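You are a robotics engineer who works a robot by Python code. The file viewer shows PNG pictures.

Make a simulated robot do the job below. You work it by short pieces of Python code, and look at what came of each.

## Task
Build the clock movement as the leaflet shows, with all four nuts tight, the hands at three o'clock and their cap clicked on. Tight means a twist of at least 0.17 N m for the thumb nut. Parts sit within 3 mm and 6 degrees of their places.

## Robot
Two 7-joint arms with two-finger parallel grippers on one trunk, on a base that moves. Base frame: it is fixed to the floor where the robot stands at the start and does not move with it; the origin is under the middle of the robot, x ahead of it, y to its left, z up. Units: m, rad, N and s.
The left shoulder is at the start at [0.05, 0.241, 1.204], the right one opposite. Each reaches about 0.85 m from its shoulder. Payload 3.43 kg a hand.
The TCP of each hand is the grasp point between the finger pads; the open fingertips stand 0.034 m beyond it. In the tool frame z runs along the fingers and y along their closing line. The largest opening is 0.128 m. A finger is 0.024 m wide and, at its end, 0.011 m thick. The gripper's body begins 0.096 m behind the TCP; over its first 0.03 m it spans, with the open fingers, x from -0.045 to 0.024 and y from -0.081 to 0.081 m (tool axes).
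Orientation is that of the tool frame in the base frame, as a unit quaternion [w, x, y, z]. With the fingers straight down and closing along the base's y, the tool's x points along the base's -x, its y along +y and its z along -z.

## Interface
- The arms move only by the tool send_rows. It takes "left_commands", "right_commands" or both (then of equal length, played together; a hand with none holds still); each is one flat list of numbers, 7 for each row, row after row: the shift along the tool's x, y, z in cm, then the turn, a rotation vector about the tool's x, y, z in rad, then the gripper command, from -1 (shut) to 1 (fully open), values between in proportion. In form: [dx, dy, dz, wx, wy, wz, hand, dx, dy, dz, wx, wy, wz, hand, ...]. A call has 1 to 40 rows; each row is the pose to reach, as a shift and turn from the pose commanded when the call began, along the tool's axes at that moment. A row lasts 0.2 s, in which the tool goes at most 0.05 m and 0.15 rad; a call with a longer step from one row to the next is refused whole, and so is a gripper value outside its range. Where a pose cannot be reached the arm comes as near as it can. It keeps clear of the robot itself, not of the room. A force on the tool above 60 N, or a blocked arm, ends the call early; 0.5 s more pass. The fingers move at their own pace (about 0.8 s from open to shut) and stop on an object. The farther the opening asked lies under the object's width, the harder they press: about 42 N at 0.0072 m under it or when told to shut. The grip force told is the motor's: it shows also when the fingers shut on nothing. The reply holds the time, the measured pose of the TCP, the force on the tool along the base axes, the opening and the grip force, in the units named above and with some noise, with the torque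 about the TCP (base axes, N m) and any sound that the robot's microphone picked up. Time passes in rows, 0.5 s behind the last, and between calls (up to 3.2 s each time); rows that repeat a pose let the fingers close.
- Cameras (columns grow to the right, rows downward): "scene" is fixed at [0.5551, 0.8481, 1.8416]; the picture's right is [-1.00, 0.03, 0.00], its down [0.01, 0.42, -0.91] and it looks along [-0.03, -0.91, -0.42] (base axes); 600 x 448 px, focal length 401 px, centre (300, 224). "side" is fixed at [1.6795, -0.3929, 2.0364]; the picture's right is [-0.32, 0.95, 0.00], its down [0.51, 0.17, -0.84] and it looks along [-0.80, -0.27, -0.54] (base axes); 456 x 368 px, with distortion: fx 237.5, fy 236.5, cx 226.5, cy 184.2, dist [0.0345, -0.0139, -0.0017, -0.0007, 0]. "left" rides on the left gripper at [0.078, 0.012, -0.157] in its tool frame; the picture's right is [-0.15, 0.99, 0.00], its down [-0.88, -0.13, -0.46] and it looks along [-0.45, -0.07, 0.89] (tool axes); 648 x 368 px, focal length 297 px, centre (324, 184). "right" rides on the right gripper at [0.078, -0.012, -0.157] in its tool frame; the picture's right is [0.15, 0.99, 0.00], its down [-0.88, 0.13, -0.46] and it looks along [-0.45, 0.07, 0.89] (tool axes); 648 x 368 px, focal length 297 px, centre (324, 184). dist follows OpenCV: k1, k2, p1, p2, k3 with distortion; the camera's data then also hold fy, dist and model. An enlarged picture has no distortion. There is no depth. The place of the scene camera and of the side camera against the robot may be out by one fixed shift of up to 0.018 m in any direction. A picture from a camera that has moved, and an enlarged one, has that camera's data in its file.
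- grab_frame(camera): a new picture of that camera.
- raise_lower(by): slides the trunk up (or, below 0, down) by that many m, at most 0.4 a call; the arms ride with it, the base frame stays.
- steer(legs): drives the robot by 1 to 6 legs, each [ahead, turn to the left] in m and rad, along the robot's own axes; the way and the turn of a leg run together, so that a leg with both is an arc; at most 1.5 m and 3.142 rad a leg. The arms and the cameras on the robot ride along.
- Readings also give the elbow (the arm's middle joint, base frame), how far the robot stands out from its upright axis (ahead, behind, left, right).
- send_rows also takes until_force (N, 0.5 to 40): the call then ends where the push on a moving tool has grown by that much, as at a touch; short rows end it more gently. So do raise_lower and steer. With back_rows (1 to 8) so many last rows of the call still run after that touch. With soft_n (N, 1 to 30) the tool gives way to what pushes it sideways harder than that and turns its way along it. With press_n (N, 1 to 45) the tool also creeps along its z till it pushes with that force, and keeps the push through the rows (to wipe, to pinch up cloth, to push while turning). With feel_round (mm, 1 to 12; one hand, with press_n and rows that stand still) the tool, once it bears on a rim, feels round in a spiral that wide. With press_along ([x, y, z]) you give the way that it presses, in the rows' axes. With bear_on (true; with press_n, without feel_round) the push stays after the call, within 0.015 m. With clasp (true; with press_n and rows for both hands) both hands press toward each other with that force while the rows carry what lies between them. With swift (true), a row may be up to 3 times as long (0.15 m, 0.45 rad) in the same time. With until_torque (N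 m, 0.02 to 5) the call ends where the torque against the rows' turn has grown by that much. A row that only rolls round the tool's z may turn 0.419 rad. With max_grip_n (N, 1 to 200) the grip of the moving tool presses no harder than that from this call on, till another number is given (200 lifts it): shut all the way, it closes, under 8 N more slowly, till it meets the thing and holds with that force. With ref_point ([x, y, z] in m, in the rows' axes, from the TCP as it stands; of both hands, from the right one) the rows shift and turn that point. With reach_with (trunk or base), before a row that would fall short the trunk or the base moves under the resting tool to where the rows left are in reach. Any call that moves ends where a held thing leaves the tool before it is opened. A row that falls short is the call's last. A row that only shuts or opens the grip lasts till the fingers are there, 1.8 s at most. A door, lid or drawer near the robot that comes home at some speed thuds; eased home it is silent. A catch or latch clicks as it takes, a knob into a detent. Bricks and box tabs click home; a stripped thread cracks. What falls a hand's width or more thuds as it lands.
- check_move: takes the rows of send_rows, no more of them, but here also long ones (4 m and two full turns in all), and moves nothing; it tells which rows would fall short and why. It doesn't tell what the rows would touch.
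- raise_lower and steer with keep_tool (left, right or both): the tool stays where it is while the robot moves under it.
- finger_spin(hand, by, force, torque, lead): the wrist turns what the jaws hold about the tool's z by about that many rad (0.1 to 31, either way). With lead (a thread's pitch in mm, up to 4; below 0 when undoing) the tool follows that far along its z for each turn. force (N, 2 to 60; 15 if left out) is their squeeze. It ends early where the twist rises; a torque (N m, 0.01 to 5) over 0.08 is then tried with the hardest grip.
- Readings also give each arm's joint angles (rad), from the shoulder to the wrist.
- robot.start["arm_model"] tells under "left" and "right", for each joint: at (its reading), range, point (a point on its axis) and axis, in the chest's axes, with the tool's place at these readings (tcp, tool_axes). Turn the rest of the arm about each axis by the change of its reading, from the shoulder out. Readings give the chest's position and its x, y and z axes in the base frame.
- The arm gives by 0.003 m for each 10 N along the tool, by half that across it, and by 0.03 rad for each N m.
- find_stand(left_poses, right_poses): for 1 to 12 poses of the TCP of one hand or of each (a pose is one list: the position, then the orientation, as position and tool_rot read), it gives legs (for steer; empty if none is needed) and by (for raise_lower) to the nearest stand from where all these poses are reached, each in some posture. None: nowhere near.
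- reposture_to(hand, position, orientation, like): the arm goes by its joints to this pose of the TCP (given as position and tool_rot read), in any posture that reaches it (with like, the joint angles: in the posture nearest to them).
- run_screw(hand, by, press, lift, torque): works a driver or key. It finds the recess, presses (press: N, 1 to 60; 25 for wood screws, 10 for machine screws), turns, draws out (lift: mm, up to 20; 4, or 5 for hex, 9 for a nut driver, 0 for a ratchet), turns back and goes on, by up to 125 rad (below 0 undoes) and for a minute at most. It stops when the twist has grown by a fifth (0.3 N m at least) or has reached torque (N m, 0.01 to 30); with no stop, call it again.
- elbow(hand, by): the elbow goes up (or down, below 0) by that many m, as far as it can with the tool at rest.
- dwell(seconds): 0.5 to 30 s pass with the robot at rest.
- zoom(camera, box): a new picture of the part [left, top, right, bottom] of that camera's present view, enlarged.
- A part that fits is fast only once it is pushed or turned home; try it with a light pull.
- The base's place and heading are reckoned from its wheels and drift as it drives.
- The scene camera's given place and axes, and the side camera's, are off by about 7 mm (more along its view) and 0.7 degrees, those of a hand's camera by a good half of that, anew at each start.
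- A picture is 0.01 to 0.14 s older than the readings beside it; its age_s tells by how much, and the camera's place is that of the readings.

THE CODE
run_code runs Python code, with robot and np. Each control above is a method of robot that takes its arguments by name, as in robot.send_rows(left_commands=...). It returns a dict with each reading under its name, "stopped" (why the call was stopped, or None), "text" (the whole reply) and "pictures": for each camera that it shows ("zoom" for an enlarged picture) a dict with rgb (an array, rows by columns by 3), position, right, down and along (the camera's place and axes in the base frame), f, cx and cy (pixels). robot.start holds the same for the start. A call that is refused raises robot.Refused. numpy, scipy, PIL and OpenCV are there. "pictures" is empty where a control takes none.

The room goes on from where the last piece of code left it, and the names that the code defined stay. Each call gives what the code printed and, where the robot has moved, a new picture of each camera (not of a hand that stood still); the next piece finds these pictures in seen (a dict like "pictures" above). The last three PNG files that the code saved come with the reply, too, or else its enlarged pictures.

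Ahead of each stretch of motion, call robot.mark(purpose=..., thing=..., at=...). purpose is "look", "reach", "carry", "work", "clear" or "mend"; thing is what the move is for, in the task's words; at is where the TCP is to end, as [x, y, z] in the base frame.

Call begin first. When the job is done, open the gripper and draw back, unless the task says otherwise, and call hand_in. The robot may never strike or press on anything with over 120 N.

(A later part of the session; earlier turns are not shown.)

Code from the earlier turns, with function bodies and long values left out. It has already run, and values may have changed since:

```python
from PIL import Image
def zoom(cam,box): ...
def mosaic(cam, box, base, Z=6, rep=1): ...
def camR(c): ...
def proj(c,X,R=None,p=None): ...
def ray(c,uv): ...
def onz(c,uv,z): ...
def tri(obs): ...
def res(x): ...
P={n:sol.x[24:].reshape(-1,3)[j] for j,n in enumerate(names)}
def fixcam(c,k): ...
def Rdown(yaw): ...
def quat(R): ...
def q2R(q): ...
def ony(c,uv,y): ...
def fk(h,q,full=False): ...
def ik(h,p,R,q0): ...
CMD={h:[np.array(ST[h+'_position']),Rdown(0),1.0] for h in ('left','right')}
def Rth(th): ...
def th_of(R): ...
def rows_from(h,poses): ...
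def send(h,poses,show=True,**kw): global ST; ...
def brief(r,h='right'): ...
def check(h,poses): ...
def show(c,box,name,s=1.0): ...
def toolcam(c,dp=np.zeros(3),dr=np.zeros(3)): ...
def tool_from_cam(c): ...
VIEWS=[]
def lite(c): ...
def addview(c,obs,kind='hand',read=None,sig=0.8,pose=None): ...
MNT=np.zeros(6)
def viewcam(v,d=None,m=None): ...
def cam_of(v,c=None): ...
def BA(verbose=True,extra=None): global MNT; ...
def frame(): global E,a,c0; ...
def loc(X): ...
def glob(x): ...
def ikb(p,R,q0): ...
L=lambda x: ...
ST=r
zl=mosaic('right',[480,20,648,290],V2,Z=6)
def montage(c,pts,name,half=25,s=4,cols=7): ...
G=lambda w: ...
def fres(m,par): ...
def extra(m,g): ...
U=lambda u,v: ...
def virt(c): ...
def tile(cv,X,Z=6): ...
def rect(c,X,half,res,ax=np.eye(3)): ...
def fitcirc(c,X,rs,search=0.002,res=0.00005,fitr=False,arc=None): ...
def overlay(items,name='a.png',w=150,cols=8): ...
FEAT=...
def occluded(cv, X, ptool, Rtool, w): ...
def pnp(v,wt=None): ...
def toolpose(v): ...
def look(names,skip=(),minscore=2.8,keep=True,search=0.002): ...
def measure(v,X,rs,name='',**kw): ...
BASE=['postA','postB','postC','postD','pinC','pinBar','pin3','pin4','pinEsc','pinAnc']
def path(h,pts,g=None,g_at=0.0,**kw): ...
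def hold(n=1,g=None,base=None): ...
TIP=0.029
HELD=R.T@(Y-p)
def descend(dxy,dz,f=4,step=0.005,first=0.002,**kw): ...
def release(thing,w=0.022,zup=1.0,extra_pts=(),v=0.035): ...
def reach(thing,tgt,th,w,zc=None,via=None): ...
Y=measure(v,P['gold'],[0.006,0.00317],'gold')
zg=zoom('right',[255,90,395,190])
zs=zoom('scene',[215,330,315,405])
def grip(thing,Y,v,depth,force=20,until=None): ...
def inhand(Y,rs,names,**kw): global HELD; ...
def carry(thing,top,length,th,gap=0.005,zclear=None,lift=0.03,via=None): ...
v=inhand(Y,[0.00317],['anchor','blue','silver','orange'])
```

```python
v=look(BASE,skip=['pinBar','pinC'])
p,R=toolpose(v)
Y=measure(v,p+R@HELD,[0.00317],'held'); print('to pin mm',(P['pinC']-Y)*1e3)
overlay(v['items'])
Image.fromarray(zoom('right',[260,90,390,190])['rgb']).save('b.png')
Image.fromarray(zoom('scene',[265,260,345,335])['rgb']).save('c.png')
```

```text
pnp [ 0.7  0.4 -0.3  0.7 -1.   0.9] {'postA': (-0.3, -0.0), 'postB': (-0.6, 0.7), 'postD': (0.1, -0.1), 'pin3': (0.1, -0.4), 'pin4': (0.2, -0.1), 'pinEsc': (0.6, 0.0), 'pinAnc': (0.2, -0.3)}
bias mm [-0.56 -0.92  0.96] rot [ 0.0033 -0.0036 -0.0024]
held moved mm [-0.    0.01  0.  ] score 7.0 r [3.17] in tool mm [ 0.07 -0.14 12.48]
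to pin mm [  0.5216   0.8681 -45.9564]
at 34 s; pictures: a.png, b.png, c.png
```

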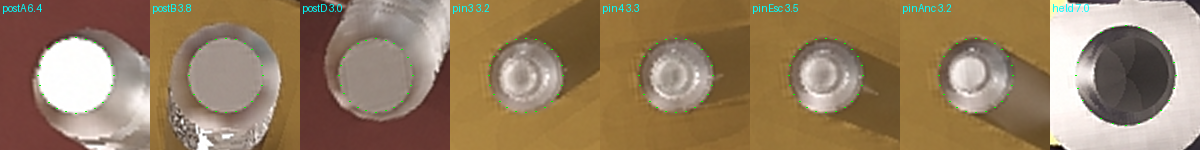

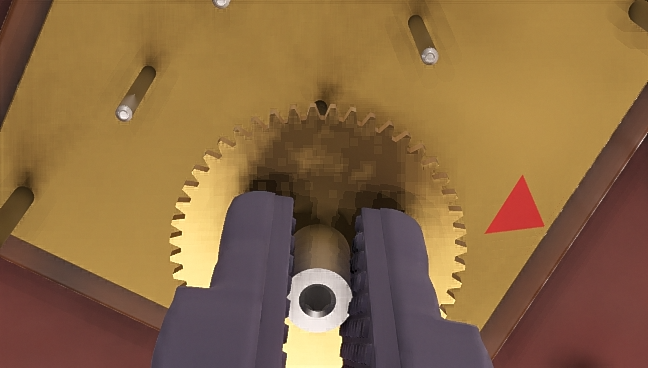

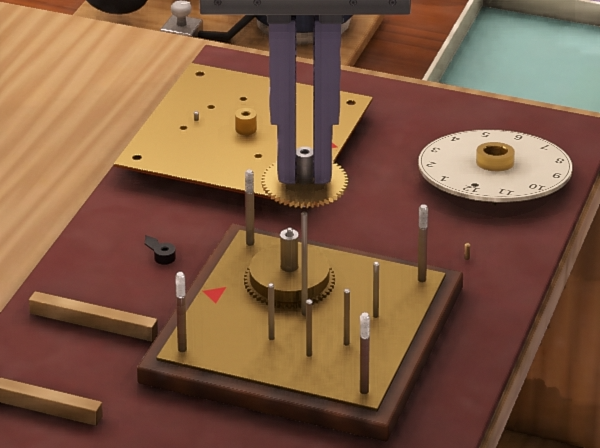

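```python
SEAT=P['bpA'][2]+0.040
d=(P['pinC']-Y)*0.65
dz=Y[2]-SEAT+0.001
robot.mark(purpose='carry',thing='yellow centre wheel (step 3)',at=L(CMD['right'][0]-[0,0,dz]))
r=descend(d,dz)
v=look(BASE,skip=['pinBar','pinC']); p,R=toolpose(v)
Y=measure(v,p+R@HELD,[0.00317],'held'); print('over seat mm',(Y[2]-SEAT)*1e3,(Y-P['pinC'])*1e3)
Image.fromarray(zoom('right',[260,90,390,190])['rgb']).save('b.png')
Image.fromarray(zoom('scene',[265,270,345,335])['rgb']).save('c.png')
```

```text
t 37.8 pos [0.5166, -0.447, 0.9211] err mm [-0.2 -0.3  0.5] rerr [-0.001 -0.001 -0.004] th 109.8 F [-1.7, -2.5, 0.4] T [-0.05, 0.05, 0.0] open 0.0107 gf 20.1 stop None
pnp [ 0.2  0.2  1.5  0.7 -0.4  0.7] {'postA': (-2.0, 0.2), 'postB': (-1.6, 0.9), 'postD': (0.5, 0.1), 'pin3': (0.1, -0.3), 'pin4': (0.6, -0.1), 'pinEsc': (0.7, -0.0), 'pinAnc': (-0.1, -0.8)}
bias mm [-0.26 -0.2   2.29] rot [ 0.0008 -0.0017 -0.0025]
held moved mm [0.01 0.03 0.  ] score 4.9 r [3.16] in tool mm [ 0.09 -0.13 12.48]
over seat mm 0.3343350592928118 [  0.1139   0.4031 -39.624 ]
at 38 s; pictures: scene, right, side, b.png, c.png
```

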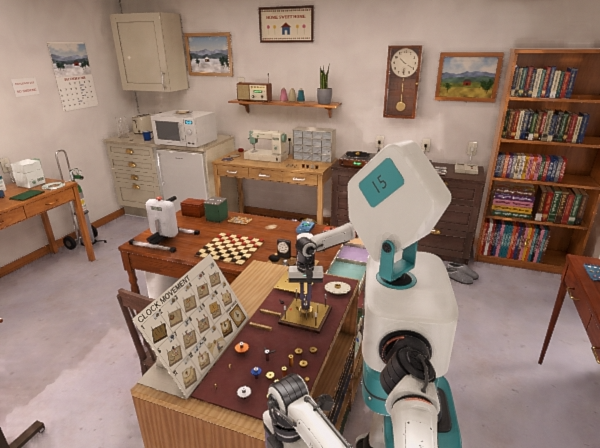

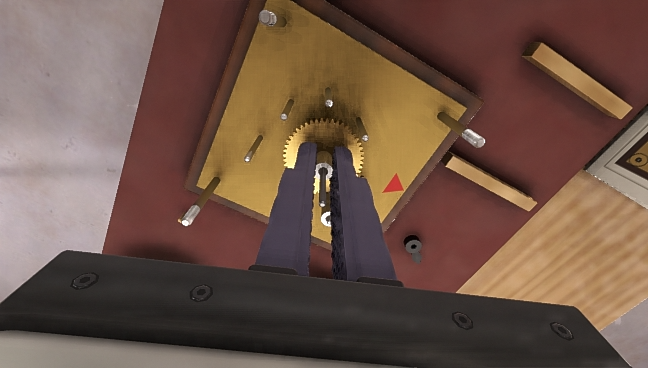

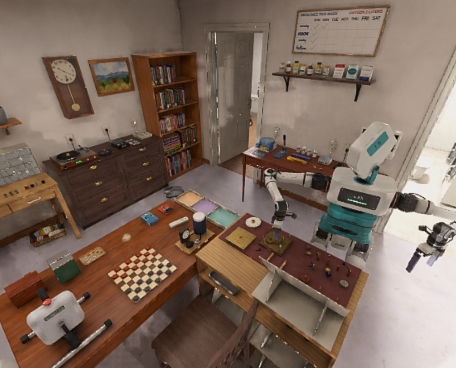

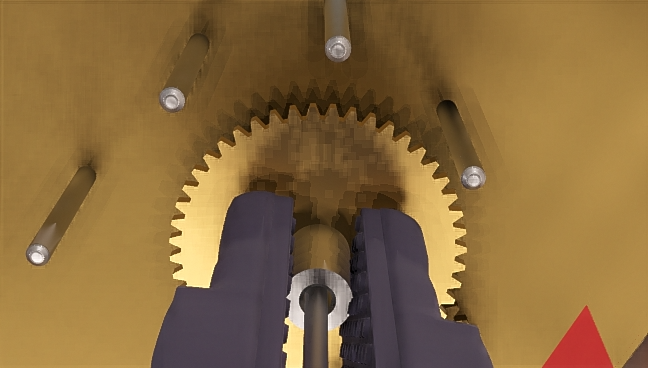

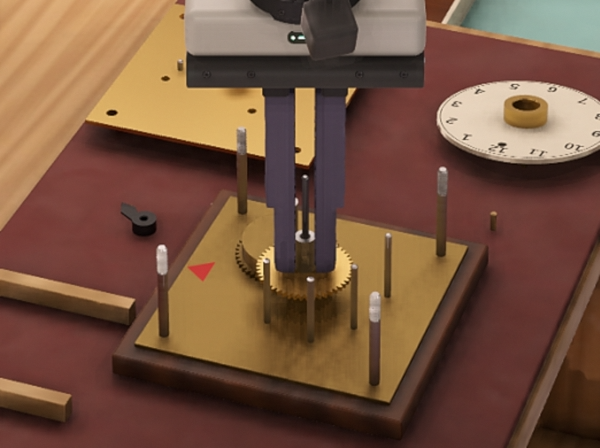

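```python
release('yellow centre wheel (step 3)',zup=0.998)
reach('orange wheel (step 4)',P['orange']+[0,0,TIP+0.013],120,0.022)
v=look(['orange','anchor','blue','silver']+BASE,skip=['pinBar'])
BA(verbose=True,extra=extra); frame()
Y=measure(v,P['orange'],[0.006,0.00317],'orange'); overlay(v['items'])
```

```text
t 39.5 pos [0.5167, -0.4468, 0.998] err mm [-0.1 -0.1  0. ] rerr [-0.001 -0.004 -0.004] th 109.8 F [-1.0, -0.4, -0.7] T [0.04, -0.01, 0.01] open 0.0216 gf 0.1 stop None
t 42.0 pos [0.7472, -0.2509, 0.9316] err mm [ 1.6  0.3 -1.7] rerr [-0.     0.003 -0.005] th 119.7 F [0.1, -0.4, -0.7] T [-0.03, 0.0, -0.01] open 0.0216 gf 0.1 stop None
pnp [-0.2  0.1  0.9  0.3  0.7  0.2] {'orange': (0.5, 0.4), 'anchor': (-0.5, -0.2)}
bias mm [ 1.65  0.34 -0.04] rot [ 0.0002  0.0027 -0.0043]
mount [-1.4012  1.6596  0.4757  3.0046  3.3528  3.4786] sd [0.3057 0.2848 0.3288 1.2191 1.4724 1.0929]
fix [-0.9 -0.3  3.9 -5.7 -8.1 14.8] rms 0.55 hour [ 0.  -2.7]
fix [-4.2 -8.   0.4 -4.8 -0.5 -2.3] rms 0.65 silver [0.2 2.5]
fix [ 1.  -2.2  1.9  4.   1.5  4.8] rms 0.57 matA [-0.1  2.5]
hand0 [-2.2  0.1  1.9  1.3  0.9  2.2] rms 0.5 bpD [-1.8 -0.8]
hand [-0.   0.   0.5 -0.2 -1.   0.4] rms 0.34 postA [-1.3  0.2]
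hand [-0.3  0.1  0.1  1.2  0.1 -0.6] rms 0.33 postA [ 0.8 -0.5]
hand [ 0.3 -0.  -0.1  0.7  1.2  0.3] rms 0.17 pin4 [ 0.1 -0.4]
hand [-0.1 -0.6  0.1 -0.  -0.  -0.6] rms 0.11 anchor [0.  0.2]
hand [ 0.4 -0.1  0.   0.  -0.1 -0.8] rms 0.06 anchor [ 0.1 -0.1]
hand [-0.5 -0.1 -1.3 -1.1  0.3  0.4] rms 0.22 pin3 [-0.4 -0.1]
hand [-0.4 -0.1 -0.5 -0.4  0.5  0.4] rms 0.16 pin3 [-0.4 -0.1]
hand [ 0.2 -0.  -0.2 -0.3  0.   0.5] rms 0.21 anchor [0.  0.3]
hand [-0.1  0.3 -0.3  0.5 -0.5  0. ] rms 0.15 anchor [ 0.2 -0.2]
hand [ 0.6  0.3 -0.5  0.3 -0.6  0.5] rms 0.1 pin3 [ 0.  -0.2]
hand [ 0.1  0.1  1.4  0.2 -0.1  0.2] rms 0.35 postA [-0.9  0.1]
hand [-0.2 -0.   0.7  0.1  0.4 -0.1] rms 0.28 orange [0.3 0.3]
orange moved mm [-0.04  0.04  0.  ] score 5.0 r [6.   3.18] in tool mm [ 0.   -1.66 41.76]
at 42 s; pictures: scene, right, side, a.png
```

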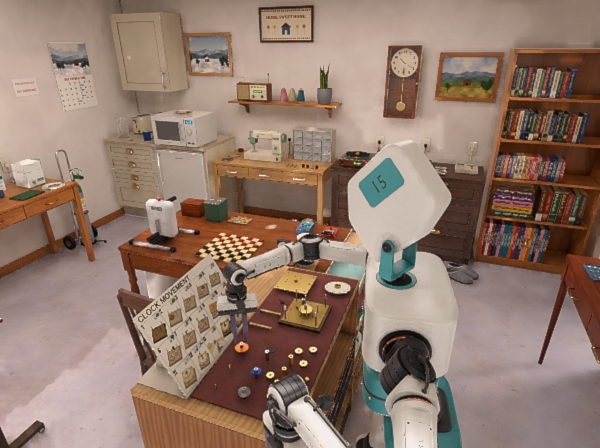

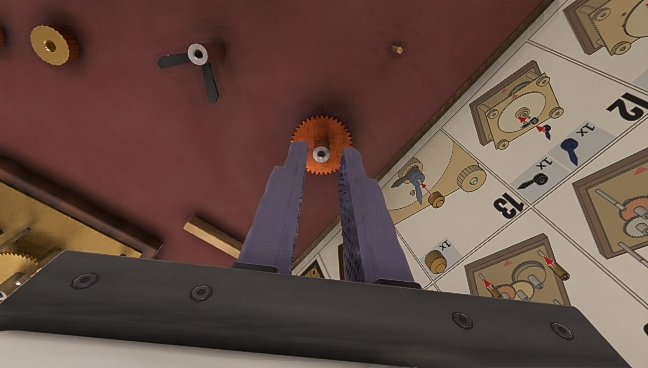

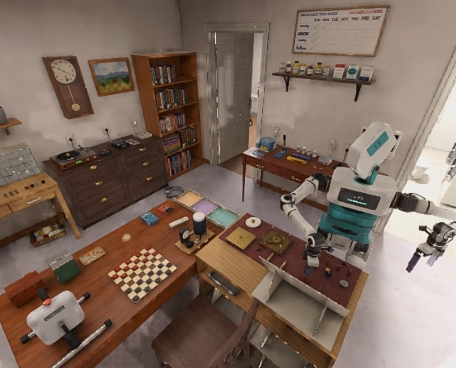

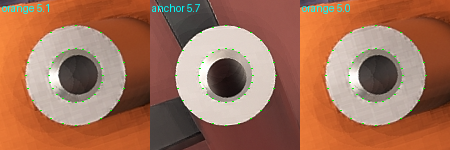

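```python
p,R=toolpose(v); bias=p-CMD['right'][0]
tgt=Y+[0,0,TIP-0.0165]-bias*[0.6,0.6,0]
robot.mark(purpose='reach',thing='orange wheel (step 4)',at=L(tgt))
r=descend(tgt-CMD['right'][0],CMD['right'][0][2]-tgt[2],f=2.5,first=0.005)
v=look(['anchor']); Y=measure(v,P['orange'],[0.006,0.00317],'orange')
Image.fromarray(zoom('right',[270,110,378,190])['rgb']).save('b.png')
Image.fromarray(zoom('scene',[215,320,275,365])['rgb']).save('c.png')
```

```text
t 43.5 pos [0.7447, -0.2509, 0.9045] err mm [0.2 0.4 0.7] rerr [-0.     0.003 -0.005] th 119.8 F [-0.6, 0.5, -0.8] T [0.0, -0.05, 0.03] open 0.0216 gf 0.3 stop None
pnp [-0.4 -0.2  0.2  0.1  0.3  0.4] {'anchor': (-0.1, 0.0)}
bias mm [ 0.76 -0.65  0.55] rot [-0.0009  0.0024 -0.0044]
orange moved mm [-0.54  0.35  0.  ] score 5.8 r [5.96 3.16] in tool mm [ 1.11 -0.07 13.05]
at 44 s; pictures: scene, right, side, b.png, c.png
```

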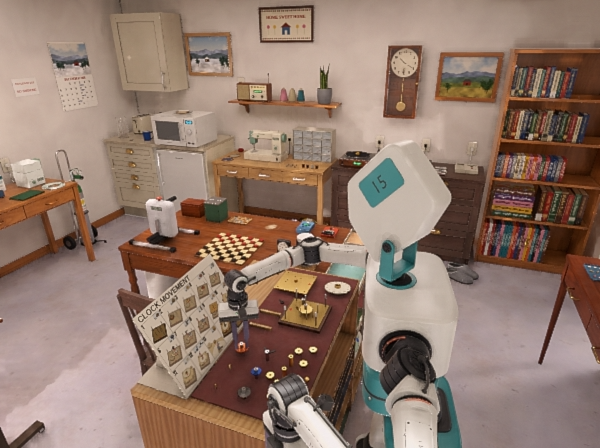

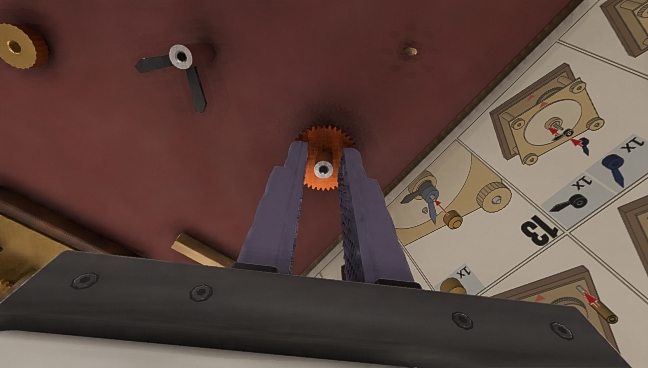

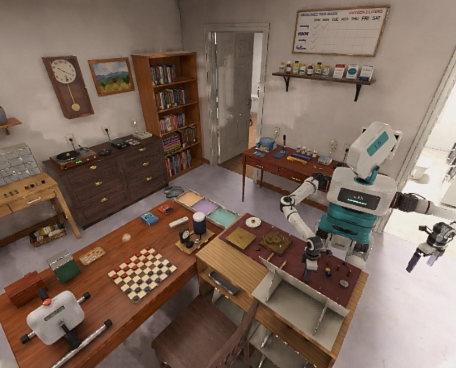

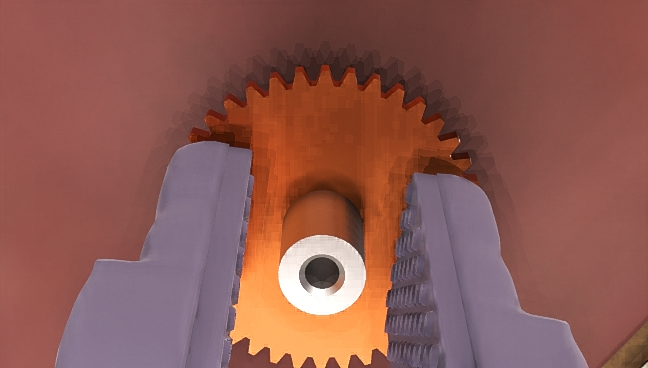

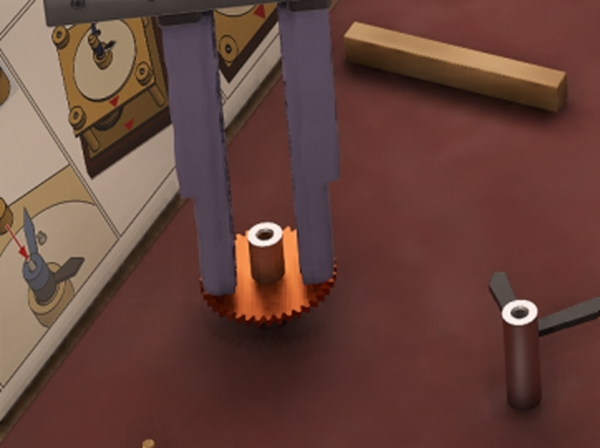

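```python
VIEWS.pop(); v=look(['anchor','orange']); p,R=toolpose(v); zin=(R.T@(P['orange']-p))[2]; print(zin)
robot.mark(purpose='reach',thing='orange wheel (step 4)',at=L(CMD['right'][0]))
send('right',hold(1,-1),max_grip_n=20)
def inhand_z(zin,rs,x0=(0,0),search=0.002):
    """bore of the held part in the tool frame, at a known depth"""
    global HELD
    g=robot.grab_frame(camera='right')['pictures']['right']
    cv=toolcam(virt(g),MNT[:3],MNT[3:]); X=np.array([x0[0],x0[1],zin]); t=tile(cv,X)
    Y,s,rr=fitcirc(t,X,rs,search=search); HELD=Y; print('held',Y*1e3,round(s,1),rr*1e3); return ('held %.1f'%s,t,Y,rr),s
it,s=inhand_z(zin,[0.00317])
assert 0.009<ST['right_opening']<0.013 and s>3
carry('orange wheel (step 4)',P['pin3'],0.040,120,gap=0.005)
def over(pin,rs=[0.00317],skip=()):
    global v,Y
    it,s=inhand_z(HELD[2],rs,HELD[:2])
    v=look(BASE,skip=[pin]+list(skip)); p,R=toolpose(v); Y=p+R@HELD
    Yc=CMD['right'][0]+CMD['right'][1]@HELD
    print('to pin mm: seen',((P[pin]-Y)*1e3).round(2),'by command',((P[pin]-Yc)*1e3).round(2))
    overlay(v['items']+[it],cols=10,w=120); return P[pin]-Y,P[pin]-Yc
d1,d2=over('pin3',skip=['pinBar'])
Image.fromarray(zoom('scene',[265,265,345,335])['rgb']).save('c.png')
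```

```text
pnp [-0.  -0.1  1.1  0.2  0.4 -0.3] {'anchor': (-0.3, -0.3), 'orange': (0.3, 0.5)}
bias mm [ 1.13 -0.56  1.45] rot [-0.0008  0.0025 -0.0051]
0.013953378517881079
t 44.9 pos [0.7448, -0.2507, 0.9046] err mm [0.3 0.6 0.8] rerr [-0.003  0.003 -0.005] th 119.8 F [0.0, 0.8, 0.3] T [0.01, 0.02, -0.01] open 0.0108 gf 18.9 stop None
held [ 0.2065 -0.1045 13.9534] 4.6 [3.1921]
t 48.3 pos [0.5382, -0.4223, 0.9719] err mm [-0.4 -0.   0.5] rerr [-0.     0.003 -0.004] th 119.8 F [0.1, 0.3, -1.0] T [-0.02, -0.03, 0.0] open 0.0108 gf 18.2 stop None
held [ 0.2239 -0.1245 13.9534] 7.0 [3.1783]
pnp [ 0.3  0.1 -0.4 -0.2 -0.1 -0.2] {'postA': (-0.1, 0.1), 'postB': (0.1, -0.1), 'postD': (-0.3, -0.2), 'pin4': (-0.0, 0.1), 'pinEsc': (0.2, 0.2), 'pinAnc': (0.2, -0.1)}
bias mm [ 0.43 -0.23  0.91] rot [ 0.0004  0.0026 -0.0042]
to pin mm: seen [ -0.37   0.21 -45.91] by command [  0.02  -0.01 -45.  ]
at 48 s; pictures: scene, right, side, a.png, c.png
```

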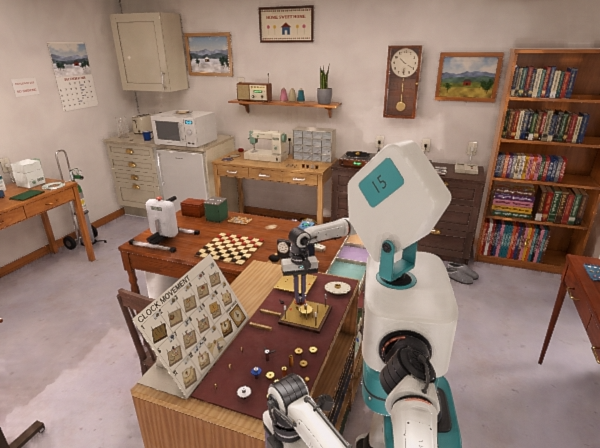

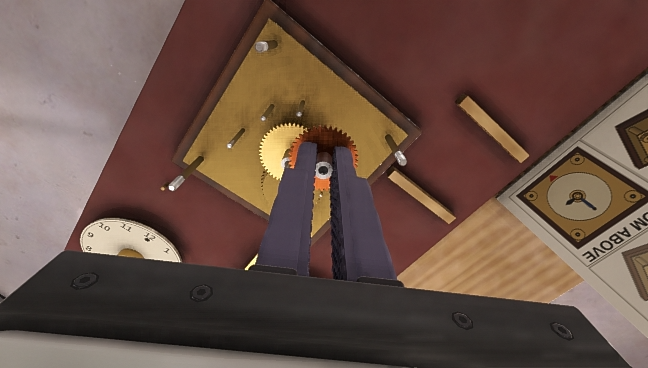

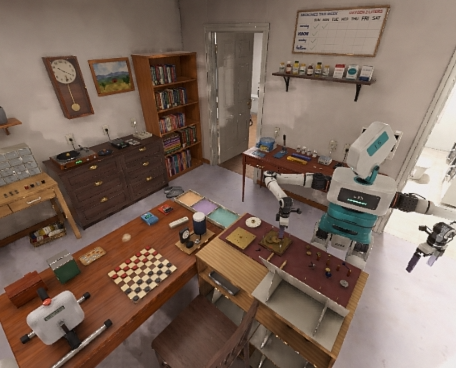

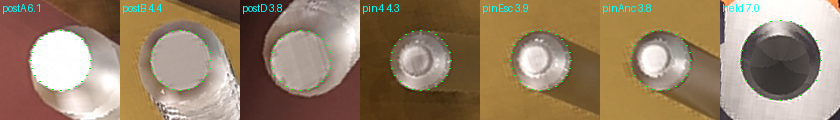

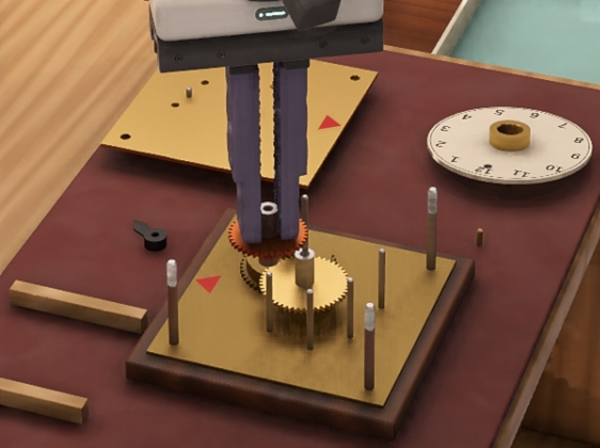

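```python
def lower(thing,pin,d1,d2,seat,k=0.4,skip=(),extra_dz=0.0008,rs=[0.00317],f=4):
    global v,Y
    dz=Y[2]-seat+extra_dz
    robot.mark(purpose='carry',thing=thing,at=L(CMD['right'][0]-[0,0,dz]))
    r=descend(k*d1+(1-k)*d2,dz,f=f)
    v=look(BASE,skip=[pin]+list(skip)); p,R=toolpose(v); Y=p+R@HELD
    print('over seat mm',round((Y[2]-seat)*1e3,2),'off pin',((Y-P[pin])*1e3)[:2].round(2))
    im1=zoom('right',[260,100,390,190])['rgb']; im2=zoom('scene',[265,270,345,335])['rgb']
    Image.fromarray(np.hstack([im1,im2[40:408]])).save('b.png'); return r
r=lower('orange wheel (step 4)','pin3',d1,d2,SEAT,skip=['pinBar'])
```

```text
t 50.9 pos [0.5387, -0.4234, 0.9222] err mm [ 0.2 -1.2 -0.1] rerr [-0.     0.006 -0.004] th 119.8 F [0.1, 0.0, -0.5] T [-0.01, 0.01, 0.0] open 0.0108 gf 18.3 stop None
pnp [-0.1  0.6 -0.1 -0.2 -0.1 -0.6] {'postB': (0.0, -0.3), 'postD': (-0.1, -0.0), 'pin4': (-0.0, 0.2), 'pinEsc': (0.0, 0.2), 'pinAnc': (0.1, -0.1)}
bias mm [ 0.08  0.06 -0.09] rot [-0.0012  0.0034 -0.0047]
over seat mm -1.8 off pin [-0.13  0.13]
at 51 s; pictures: scene, right, side, b.png
```

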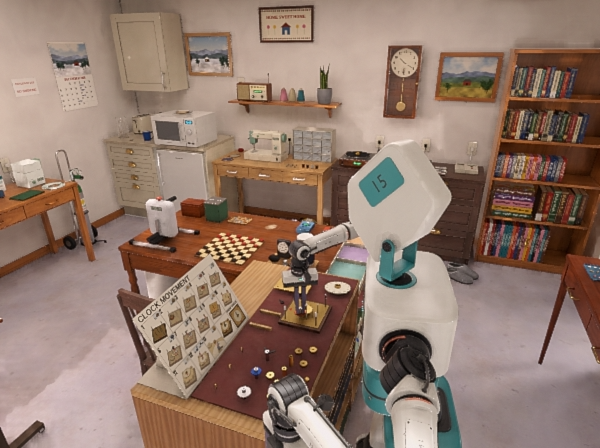

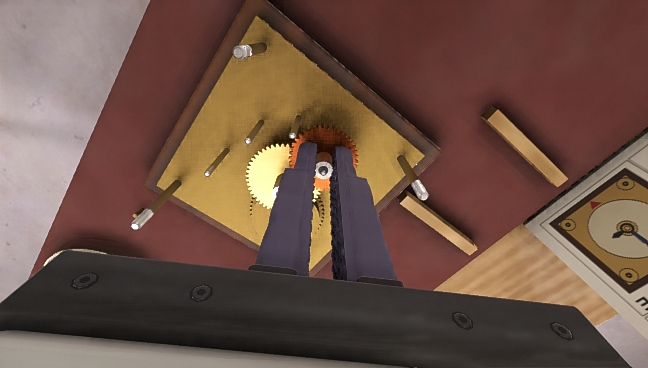

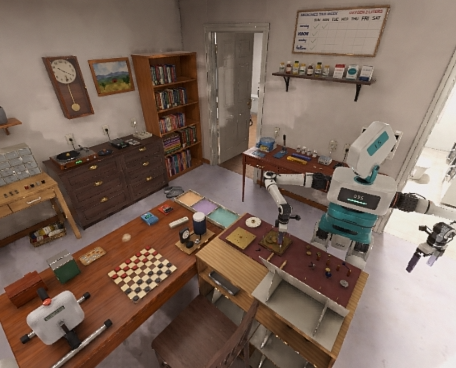

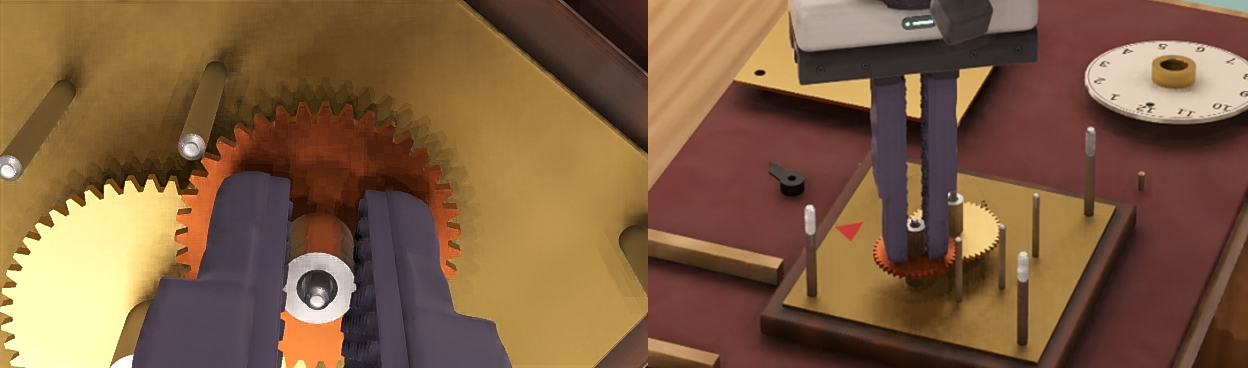

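```python
SEAT=P['pin3'][2]-0.004
release('orange wheel (step 4)',w=0.020,zup=0.998)
reach('silver wheel (step 5)',P['silver']+[0,0,TIP+0.013],60,0.020)
for k in range(1,5): FEAT['sl%d'%k]=(0,[0.007,0.0042]); FEAT['nut%d'%k]=(0,[0.0036])
v=look(['anchor','blue','silver'])
Y=measure(v,P['silver'],[0.006,0.00317],'silver')
for n in ['sl3','sl4','sl2']:
    try: measure(v,P[n],[0.007,0.0042],n,fitr=True)
    except Exception as e: print(n,'not seen')
overlay(v['items'])
```

```text
t 52.6 pos [0.5376, -0.4222, 0.998] err mm [-0.9  0.   0. ] rerr [-0.003  0.003 -0.004] th 119.8 F [-0.4, -0.2, -0.6] T [0.0, 0.0, 0.03] open 0.0198 gf 0.1 stop None
t 55.9 pos [0.7173, -0.0518, 0.9337] err mm [1.1 0.  0. ] rerr [ 0.     0.    -0.001] th 60.0 F [0.2, -0.7, 1.3] T [-0.03, -0.03, 0.0] open 0.0198 gf 0.0 stop None
pnp [-0.4 -0.2  0.2 -0.1  0.2  0. ] {'silver': (-0.1, 0.2)}
bias mm [ 0.31 -0.66  0.26] rot [ 0.0002 -0.0006 -0.0025]
silver moved mm [0.01 0.01 0.  ] score 4.4 r [5.96 3.19] in tool mm [ 0.16 -0.72 42.26]
sl3 moved mm [-0.49  1.89  0.  ] score 0.4 r [6.28 3.79] in tool mm [-91.77 -46.82  40.21]
sl4 moved mm [ 0.36 -0.05  0.  ] score 4.3 r [6.96 4.08] in tool mm [-42.33 -73.97  40.2 ]
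sl2 moved mm [-0.23 -1.71  0.  ] score 0.3 r [6.69 4.03] in tool mm [-144.05  -14.79   40.31]
at 56 s; pictures: scene, right, side, a.png
```

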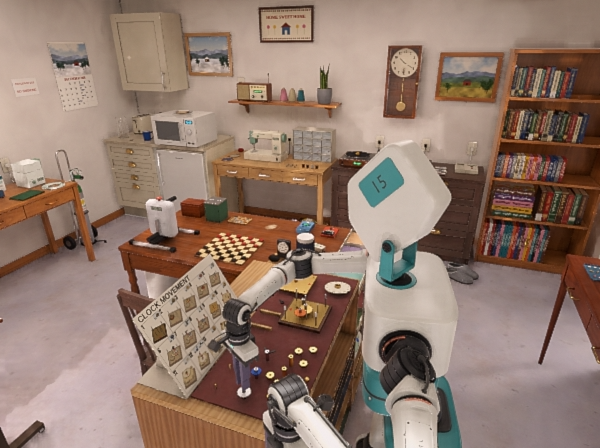

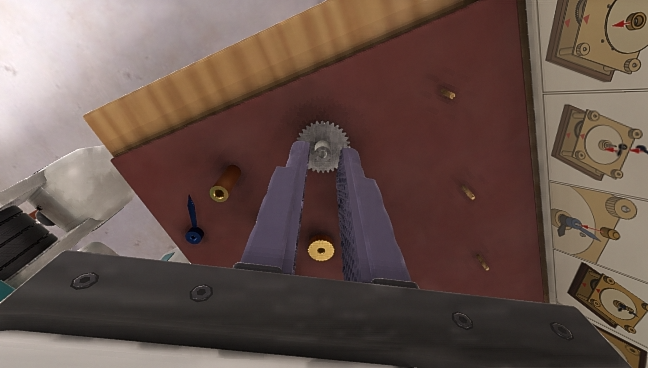

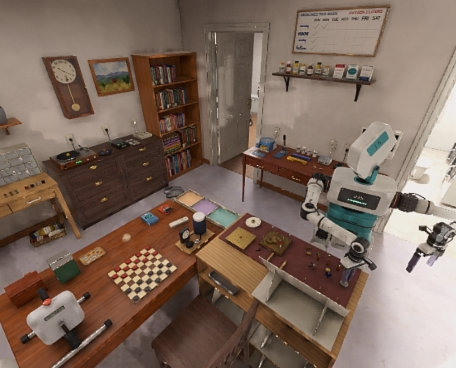

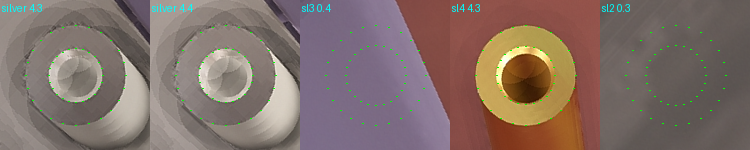

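```python
for k in range(1,5): FEAT['sl%d'%k]=(0,[0.007,0.0041])
def zin_of(Y):
    g=robot.grab_frame(camera='right')['pictures']['right']
    zs=[tool_from_cam(g)[0][2],ST['right_position'][2],CMD['right'][0][2]+0.0004]; print('z',np.round(zs,4))
    return np.mean(zs)-Y[2]
grip('silver wheel (step 5)',Y,v,0.0115)
it,s=inhand_z(zin_of(Y),[0.00317])
assert 0.009<ST['right_opening']<0.013 and s>3
carry('silver wheel (step 5)',P['pin4'],0.040,15,gap=0.005)
d1,d2=over('pin4',skip=['pinBar','pin3'])
Image.fromarray(zoom('scene',[265,265,345,335])['rgb']).save('c.png')
```

```text
t 57.8 pos [0.7169, -0.0527, 0.9099] err mm [ 0.9 -1.4  0.9] rerr [ 0.     0.    -0.001] th 60.0 F [0.5, 0.2, 1.7] T [0.0, -0.04, 0.0] open 0.0104 gf 21.5 stop None
z [0.9092 0.9099 0.9094]
held [ 0.4114 -0.1952 17.841 ] 4.4 [3.1883]
t 62.0 pos [0.5137, -0.4055, 0.9744] err mm [-0.4 -1.  -1. ] rerr [-0.004  0.006 -0.002] th 14.9 F [0.3, 0.6, -0.2] T [0.02, -0.01, 0.02] open 0.0103 gf 21.1 stop None
held [ 0.4152 -0.1728 17.841 ] 2.8 [3.1836]
pnp [ 0.7  0.1  0.   0.7  0.6 -0.7] {'postA': (0.1, 0.5), 'postC': (-0.5, -0.1), 'postD': (0.2, -0.5), 'pinC': (0.1, 0.0)}
bias mm [ 0.4  -0.42 -0.55] rot [-0.0017  0.0062 -0.0024]
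to pin mm: seen [ -0.29   0.47 -44.45] by command [ -0.     0.02 -45.  ]
at 62 s; pictures: scene, right, side, a.png, c.png
```

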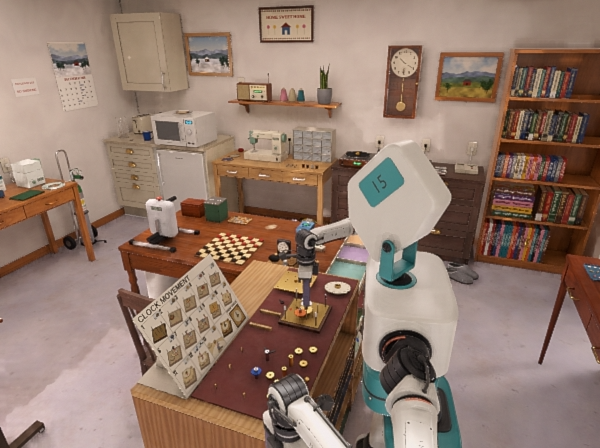

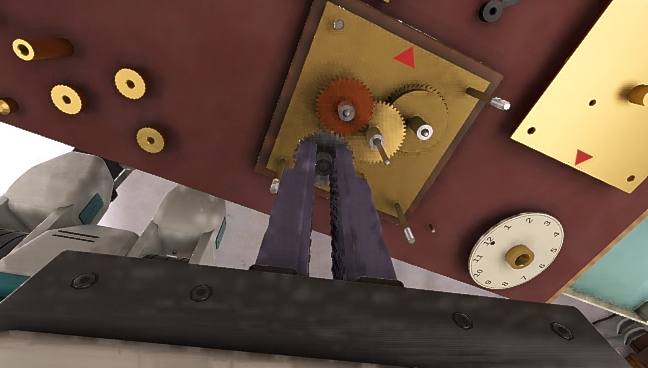

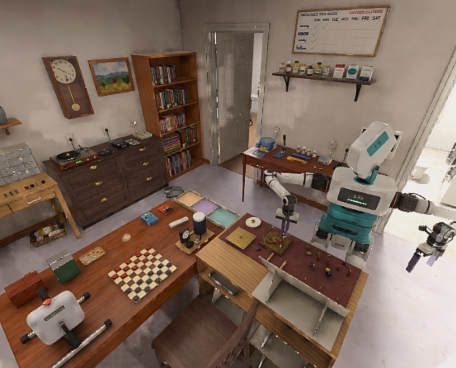

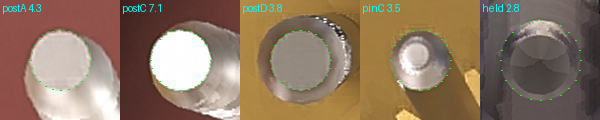

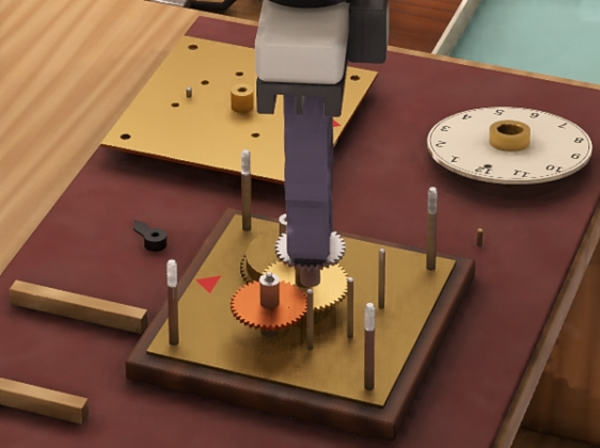

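```python
r=lower('silver wheel (step 5)','pin4',d1,d2,SEAT,skip=['pinBar','pin3'],extra_dz=0.0004)
```

```text
t 64.7 pos [0.5136, -0.4033, 0.9271] err mm [-0.4  1.   0.7] rerr [-0.002  0.    -0.   ] th 15.0 F [1.5, -1.6, -0.2] T [-0.07, -0.08, 0.0] open 0.0103 gf 21.0 stop None
pnp [ 0.6  0.1  0.4 -0.4 -0.3 -1.5] {'postC': (-0.0, 0.2), 'postD': (0.1, -0.4), 'pinC': (-0.1, 0.2)}
bias mm [0.22 0.41 0.9 ] rot [-0.0033 -0.0007 -0.0022]
over seat mm 1.05 off pin [0.12 0.53]
at 65 s; pictures: scene, right, side, b.png
```

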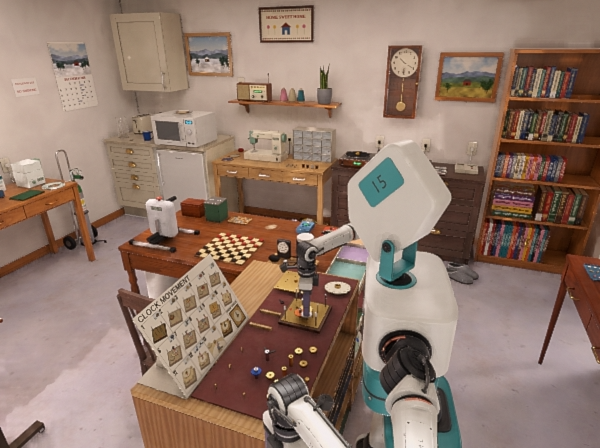

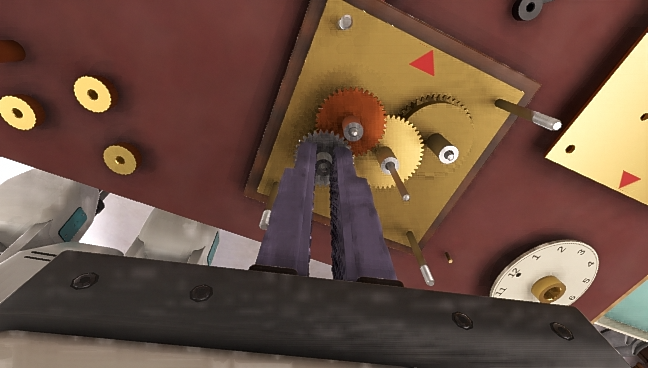

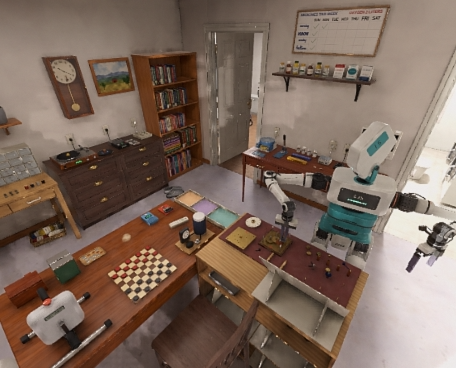

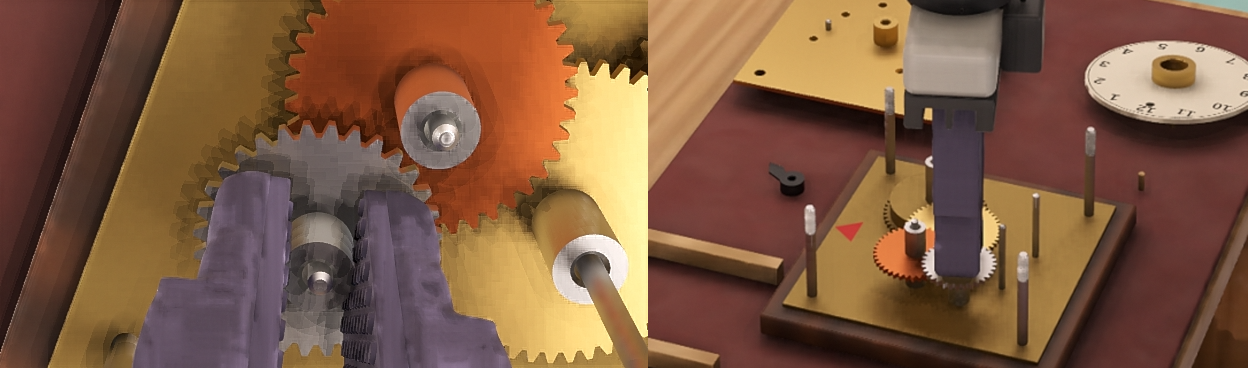

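```python
release('silver wheel (step 5)',w=0.019,zup=0.998)
reach('blue escape wheel (step 6)',P['blue']+[0,0,TIP+0.013],40,0.019)
v=look(['anchor','blue','sl1','sl2','sl3','sl4'])
Y=measure(v,P['blue'],[0.006,0.00317],'blue'); overlay(v['items'])
```

```text
t 66.4 pos [0.5149, -0.4047, 0.9981] err mm [ 0.9 -0.4  0.1] rerr [-0.002 -0.002 -0.002] th 14.9 F [-0.2, -0.3, -0.6] T [0.0, 0.03, -0.02] open 0.0185 gf 0.1 stop None
t 68.9 pos [0.6862, -0.1316, 0.9346] err mm [ 1.  -0.6  1.2] rerr [-0.004  0.001  0.003] th 40.2 F [-0.4, -0.5, -0.7] T [0.02, 0.03, 0.03] open 0.0185 gf 0.1 stop None
pnp [-0.6  0.3  0.5  0.7  0.4  0.2] {'blue': (0.2, 0.2), 'sl3': (-0.3, -0.4), 'sl4': (-0.1, 0.5)}
bias mm [ 0.28 -0.1   1.7 ] rot [-0.0031  0.0009  0.0023]
blue moved mm [0.   0.05 0.  ] score 4.6 r [6.01 3.2 ] in tool mm [-0.14 -0.35 43.7 ]
at 69 s; pictures: scene, right, side, a.png
```

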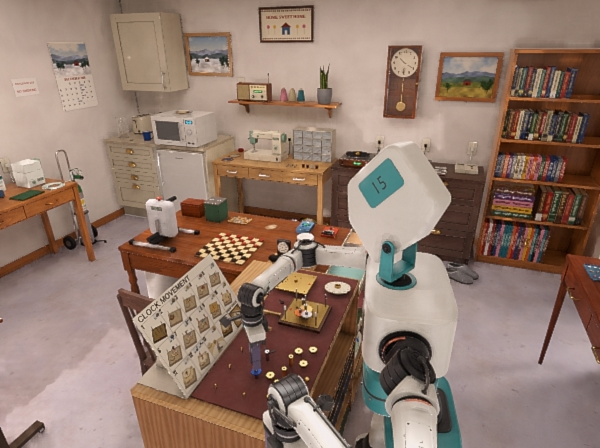

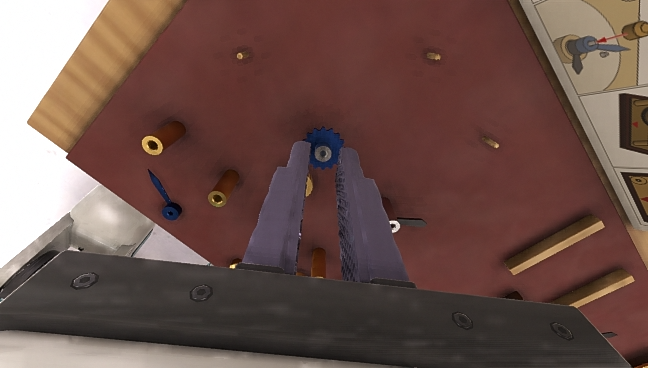

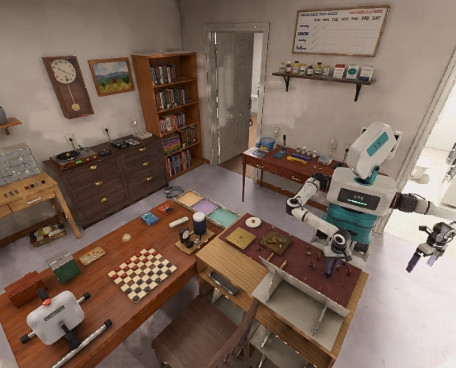

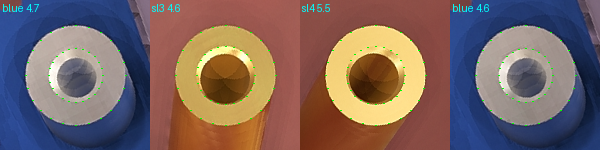

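```python
grip('blue escape wheel (step 6)',Y,v,0.008)
it,s=inhand_z(zin_of(Y),[0.00317])
assert 0.009<ST['right_opening']<0.013 and s>2.5
i0=zoom('right',[270,115,378,190])['rgb']
carry('blue escape wheel (step 6)',P['pinEsc'],0.040,50,gap=0.005)
d1,d2=over('pinEsc',skip=['pinBar','pin3','pin4'])
i1=zoom('right',[270,115,378,190])['rgb']; Image.fromarray(np.hstack([i0,i1])).save('b.png')
Image.fromarray(zoom('scene',[265,265,345,335])['rgb']).save('c.png')
```

```text
t 70.6 pos [0.6856, -0.1298, 0.9119] err mm [0.6 1.  0.5] rerr [-0.004 -0.001  0.001] th 40.1 F [0.1, 0.1, 0.2] T [-0.01, 0.0, 0.01] open 0.011 gf 19.4 stop None
z [0.9124 0.9119 0.9118]
held [-0.379  -0.1236 20.5822] 3.6 [3.2029]
t 74.5 pos [0.4919, -0.4134, 0.9787] err mm [1.6 1.6 0.6] rerr [ 0.    -0.002  0.002] th 50.1 F [-0.5, -0.6, -0.9] T [0.03, -0.03, -0.01] open 0.0109 gf 19.0 stop None
held [-0.3602 -0.1089 20.5822] 3.7 [3.1788]
pnp [-0.2 -0.2 -0.2  0.4  0.2 -0.9] {'postB': (-0.0, -0.0), 'postC': (-0.2, -0.1), 'postD': (0.2, 0.1), 'pinC': (0.0, 0.0)}
bias mm [0.28 1.02 0.8 ] rot [ 0.0021 -0.0016  0.0008]
to pin mm: seen [ -0.34  -1.06 -45.8 ] by command [ -0.02   0.   -45.  ]
at 74 s; pictures: scene, right, side, a.png, b.png, c.png
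```

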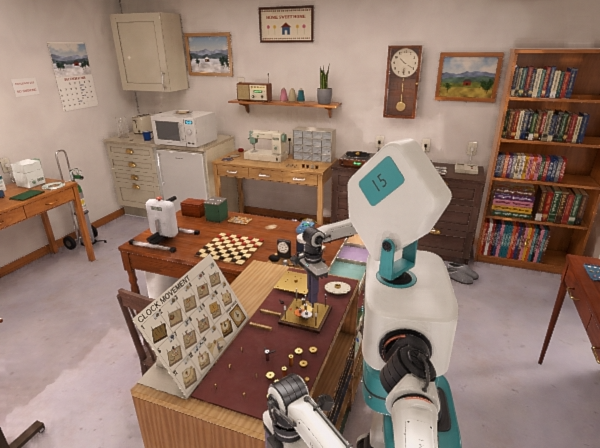

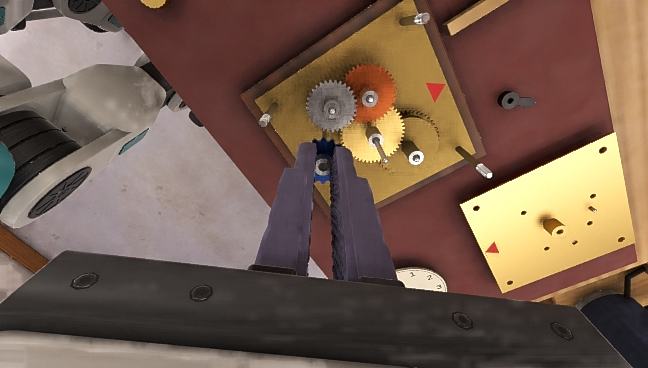

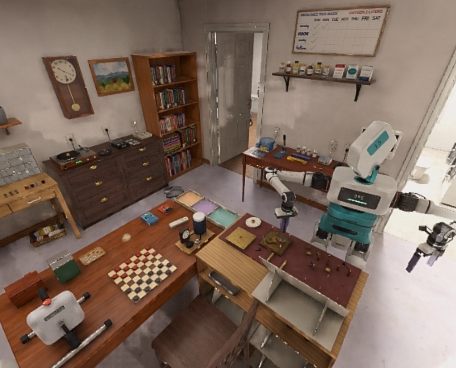

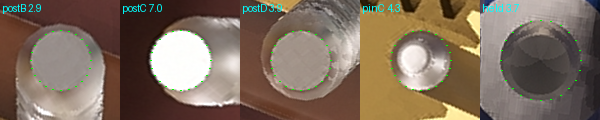

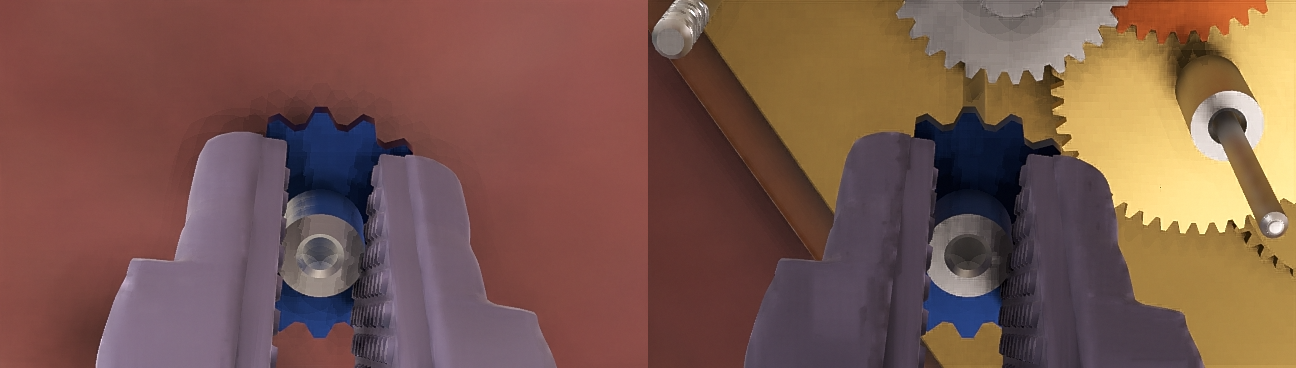

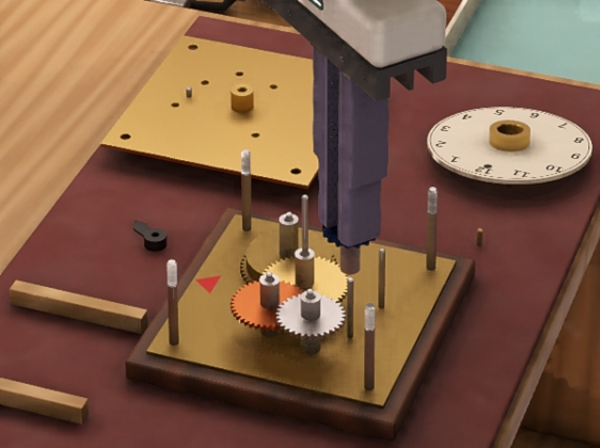

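```python
r=lower('blue escape wheel (step 6)','pinEsc',d1,d2,SEAT,k=0.45,skip=['pinBar','pin3','pin4'],extra_dz=0.0002)
zr=Image.fromarray(zl['rgb'][::-1,::-1]); zr.crop((470,700,910,1100)).resize((1320,1200),Image.LANCZOS).save('c.png')
```

```text
t 77.1 pos [0.4896, -0.4143, 0.9272] err mm [-0.6  1.2 -0.8] rerr [ 0.001 -0.004  0.002] th 50.1 F [-1.1, -0.3, 0.9] T [-0.02, 0.01, -0.01] open 0.0109 gf 19.1 stop None
pnp [ 0.7 -0.   0.1  0.3  0.3 -1.1] {'postB': (-0.3, -0.2), 'postC': (-0.1, 0.1), 'postD': (0.1, 0.1), 'pinC': (0.4, -0.2)}
bias mm [0.17 0.85 0.34] rot [ 0.0011 -0.0032  0.0005]
over seat mm -0.65 off pin [0.09 0.39]
at 77 s; pictures: scene, right, side, b.png, c.png
```

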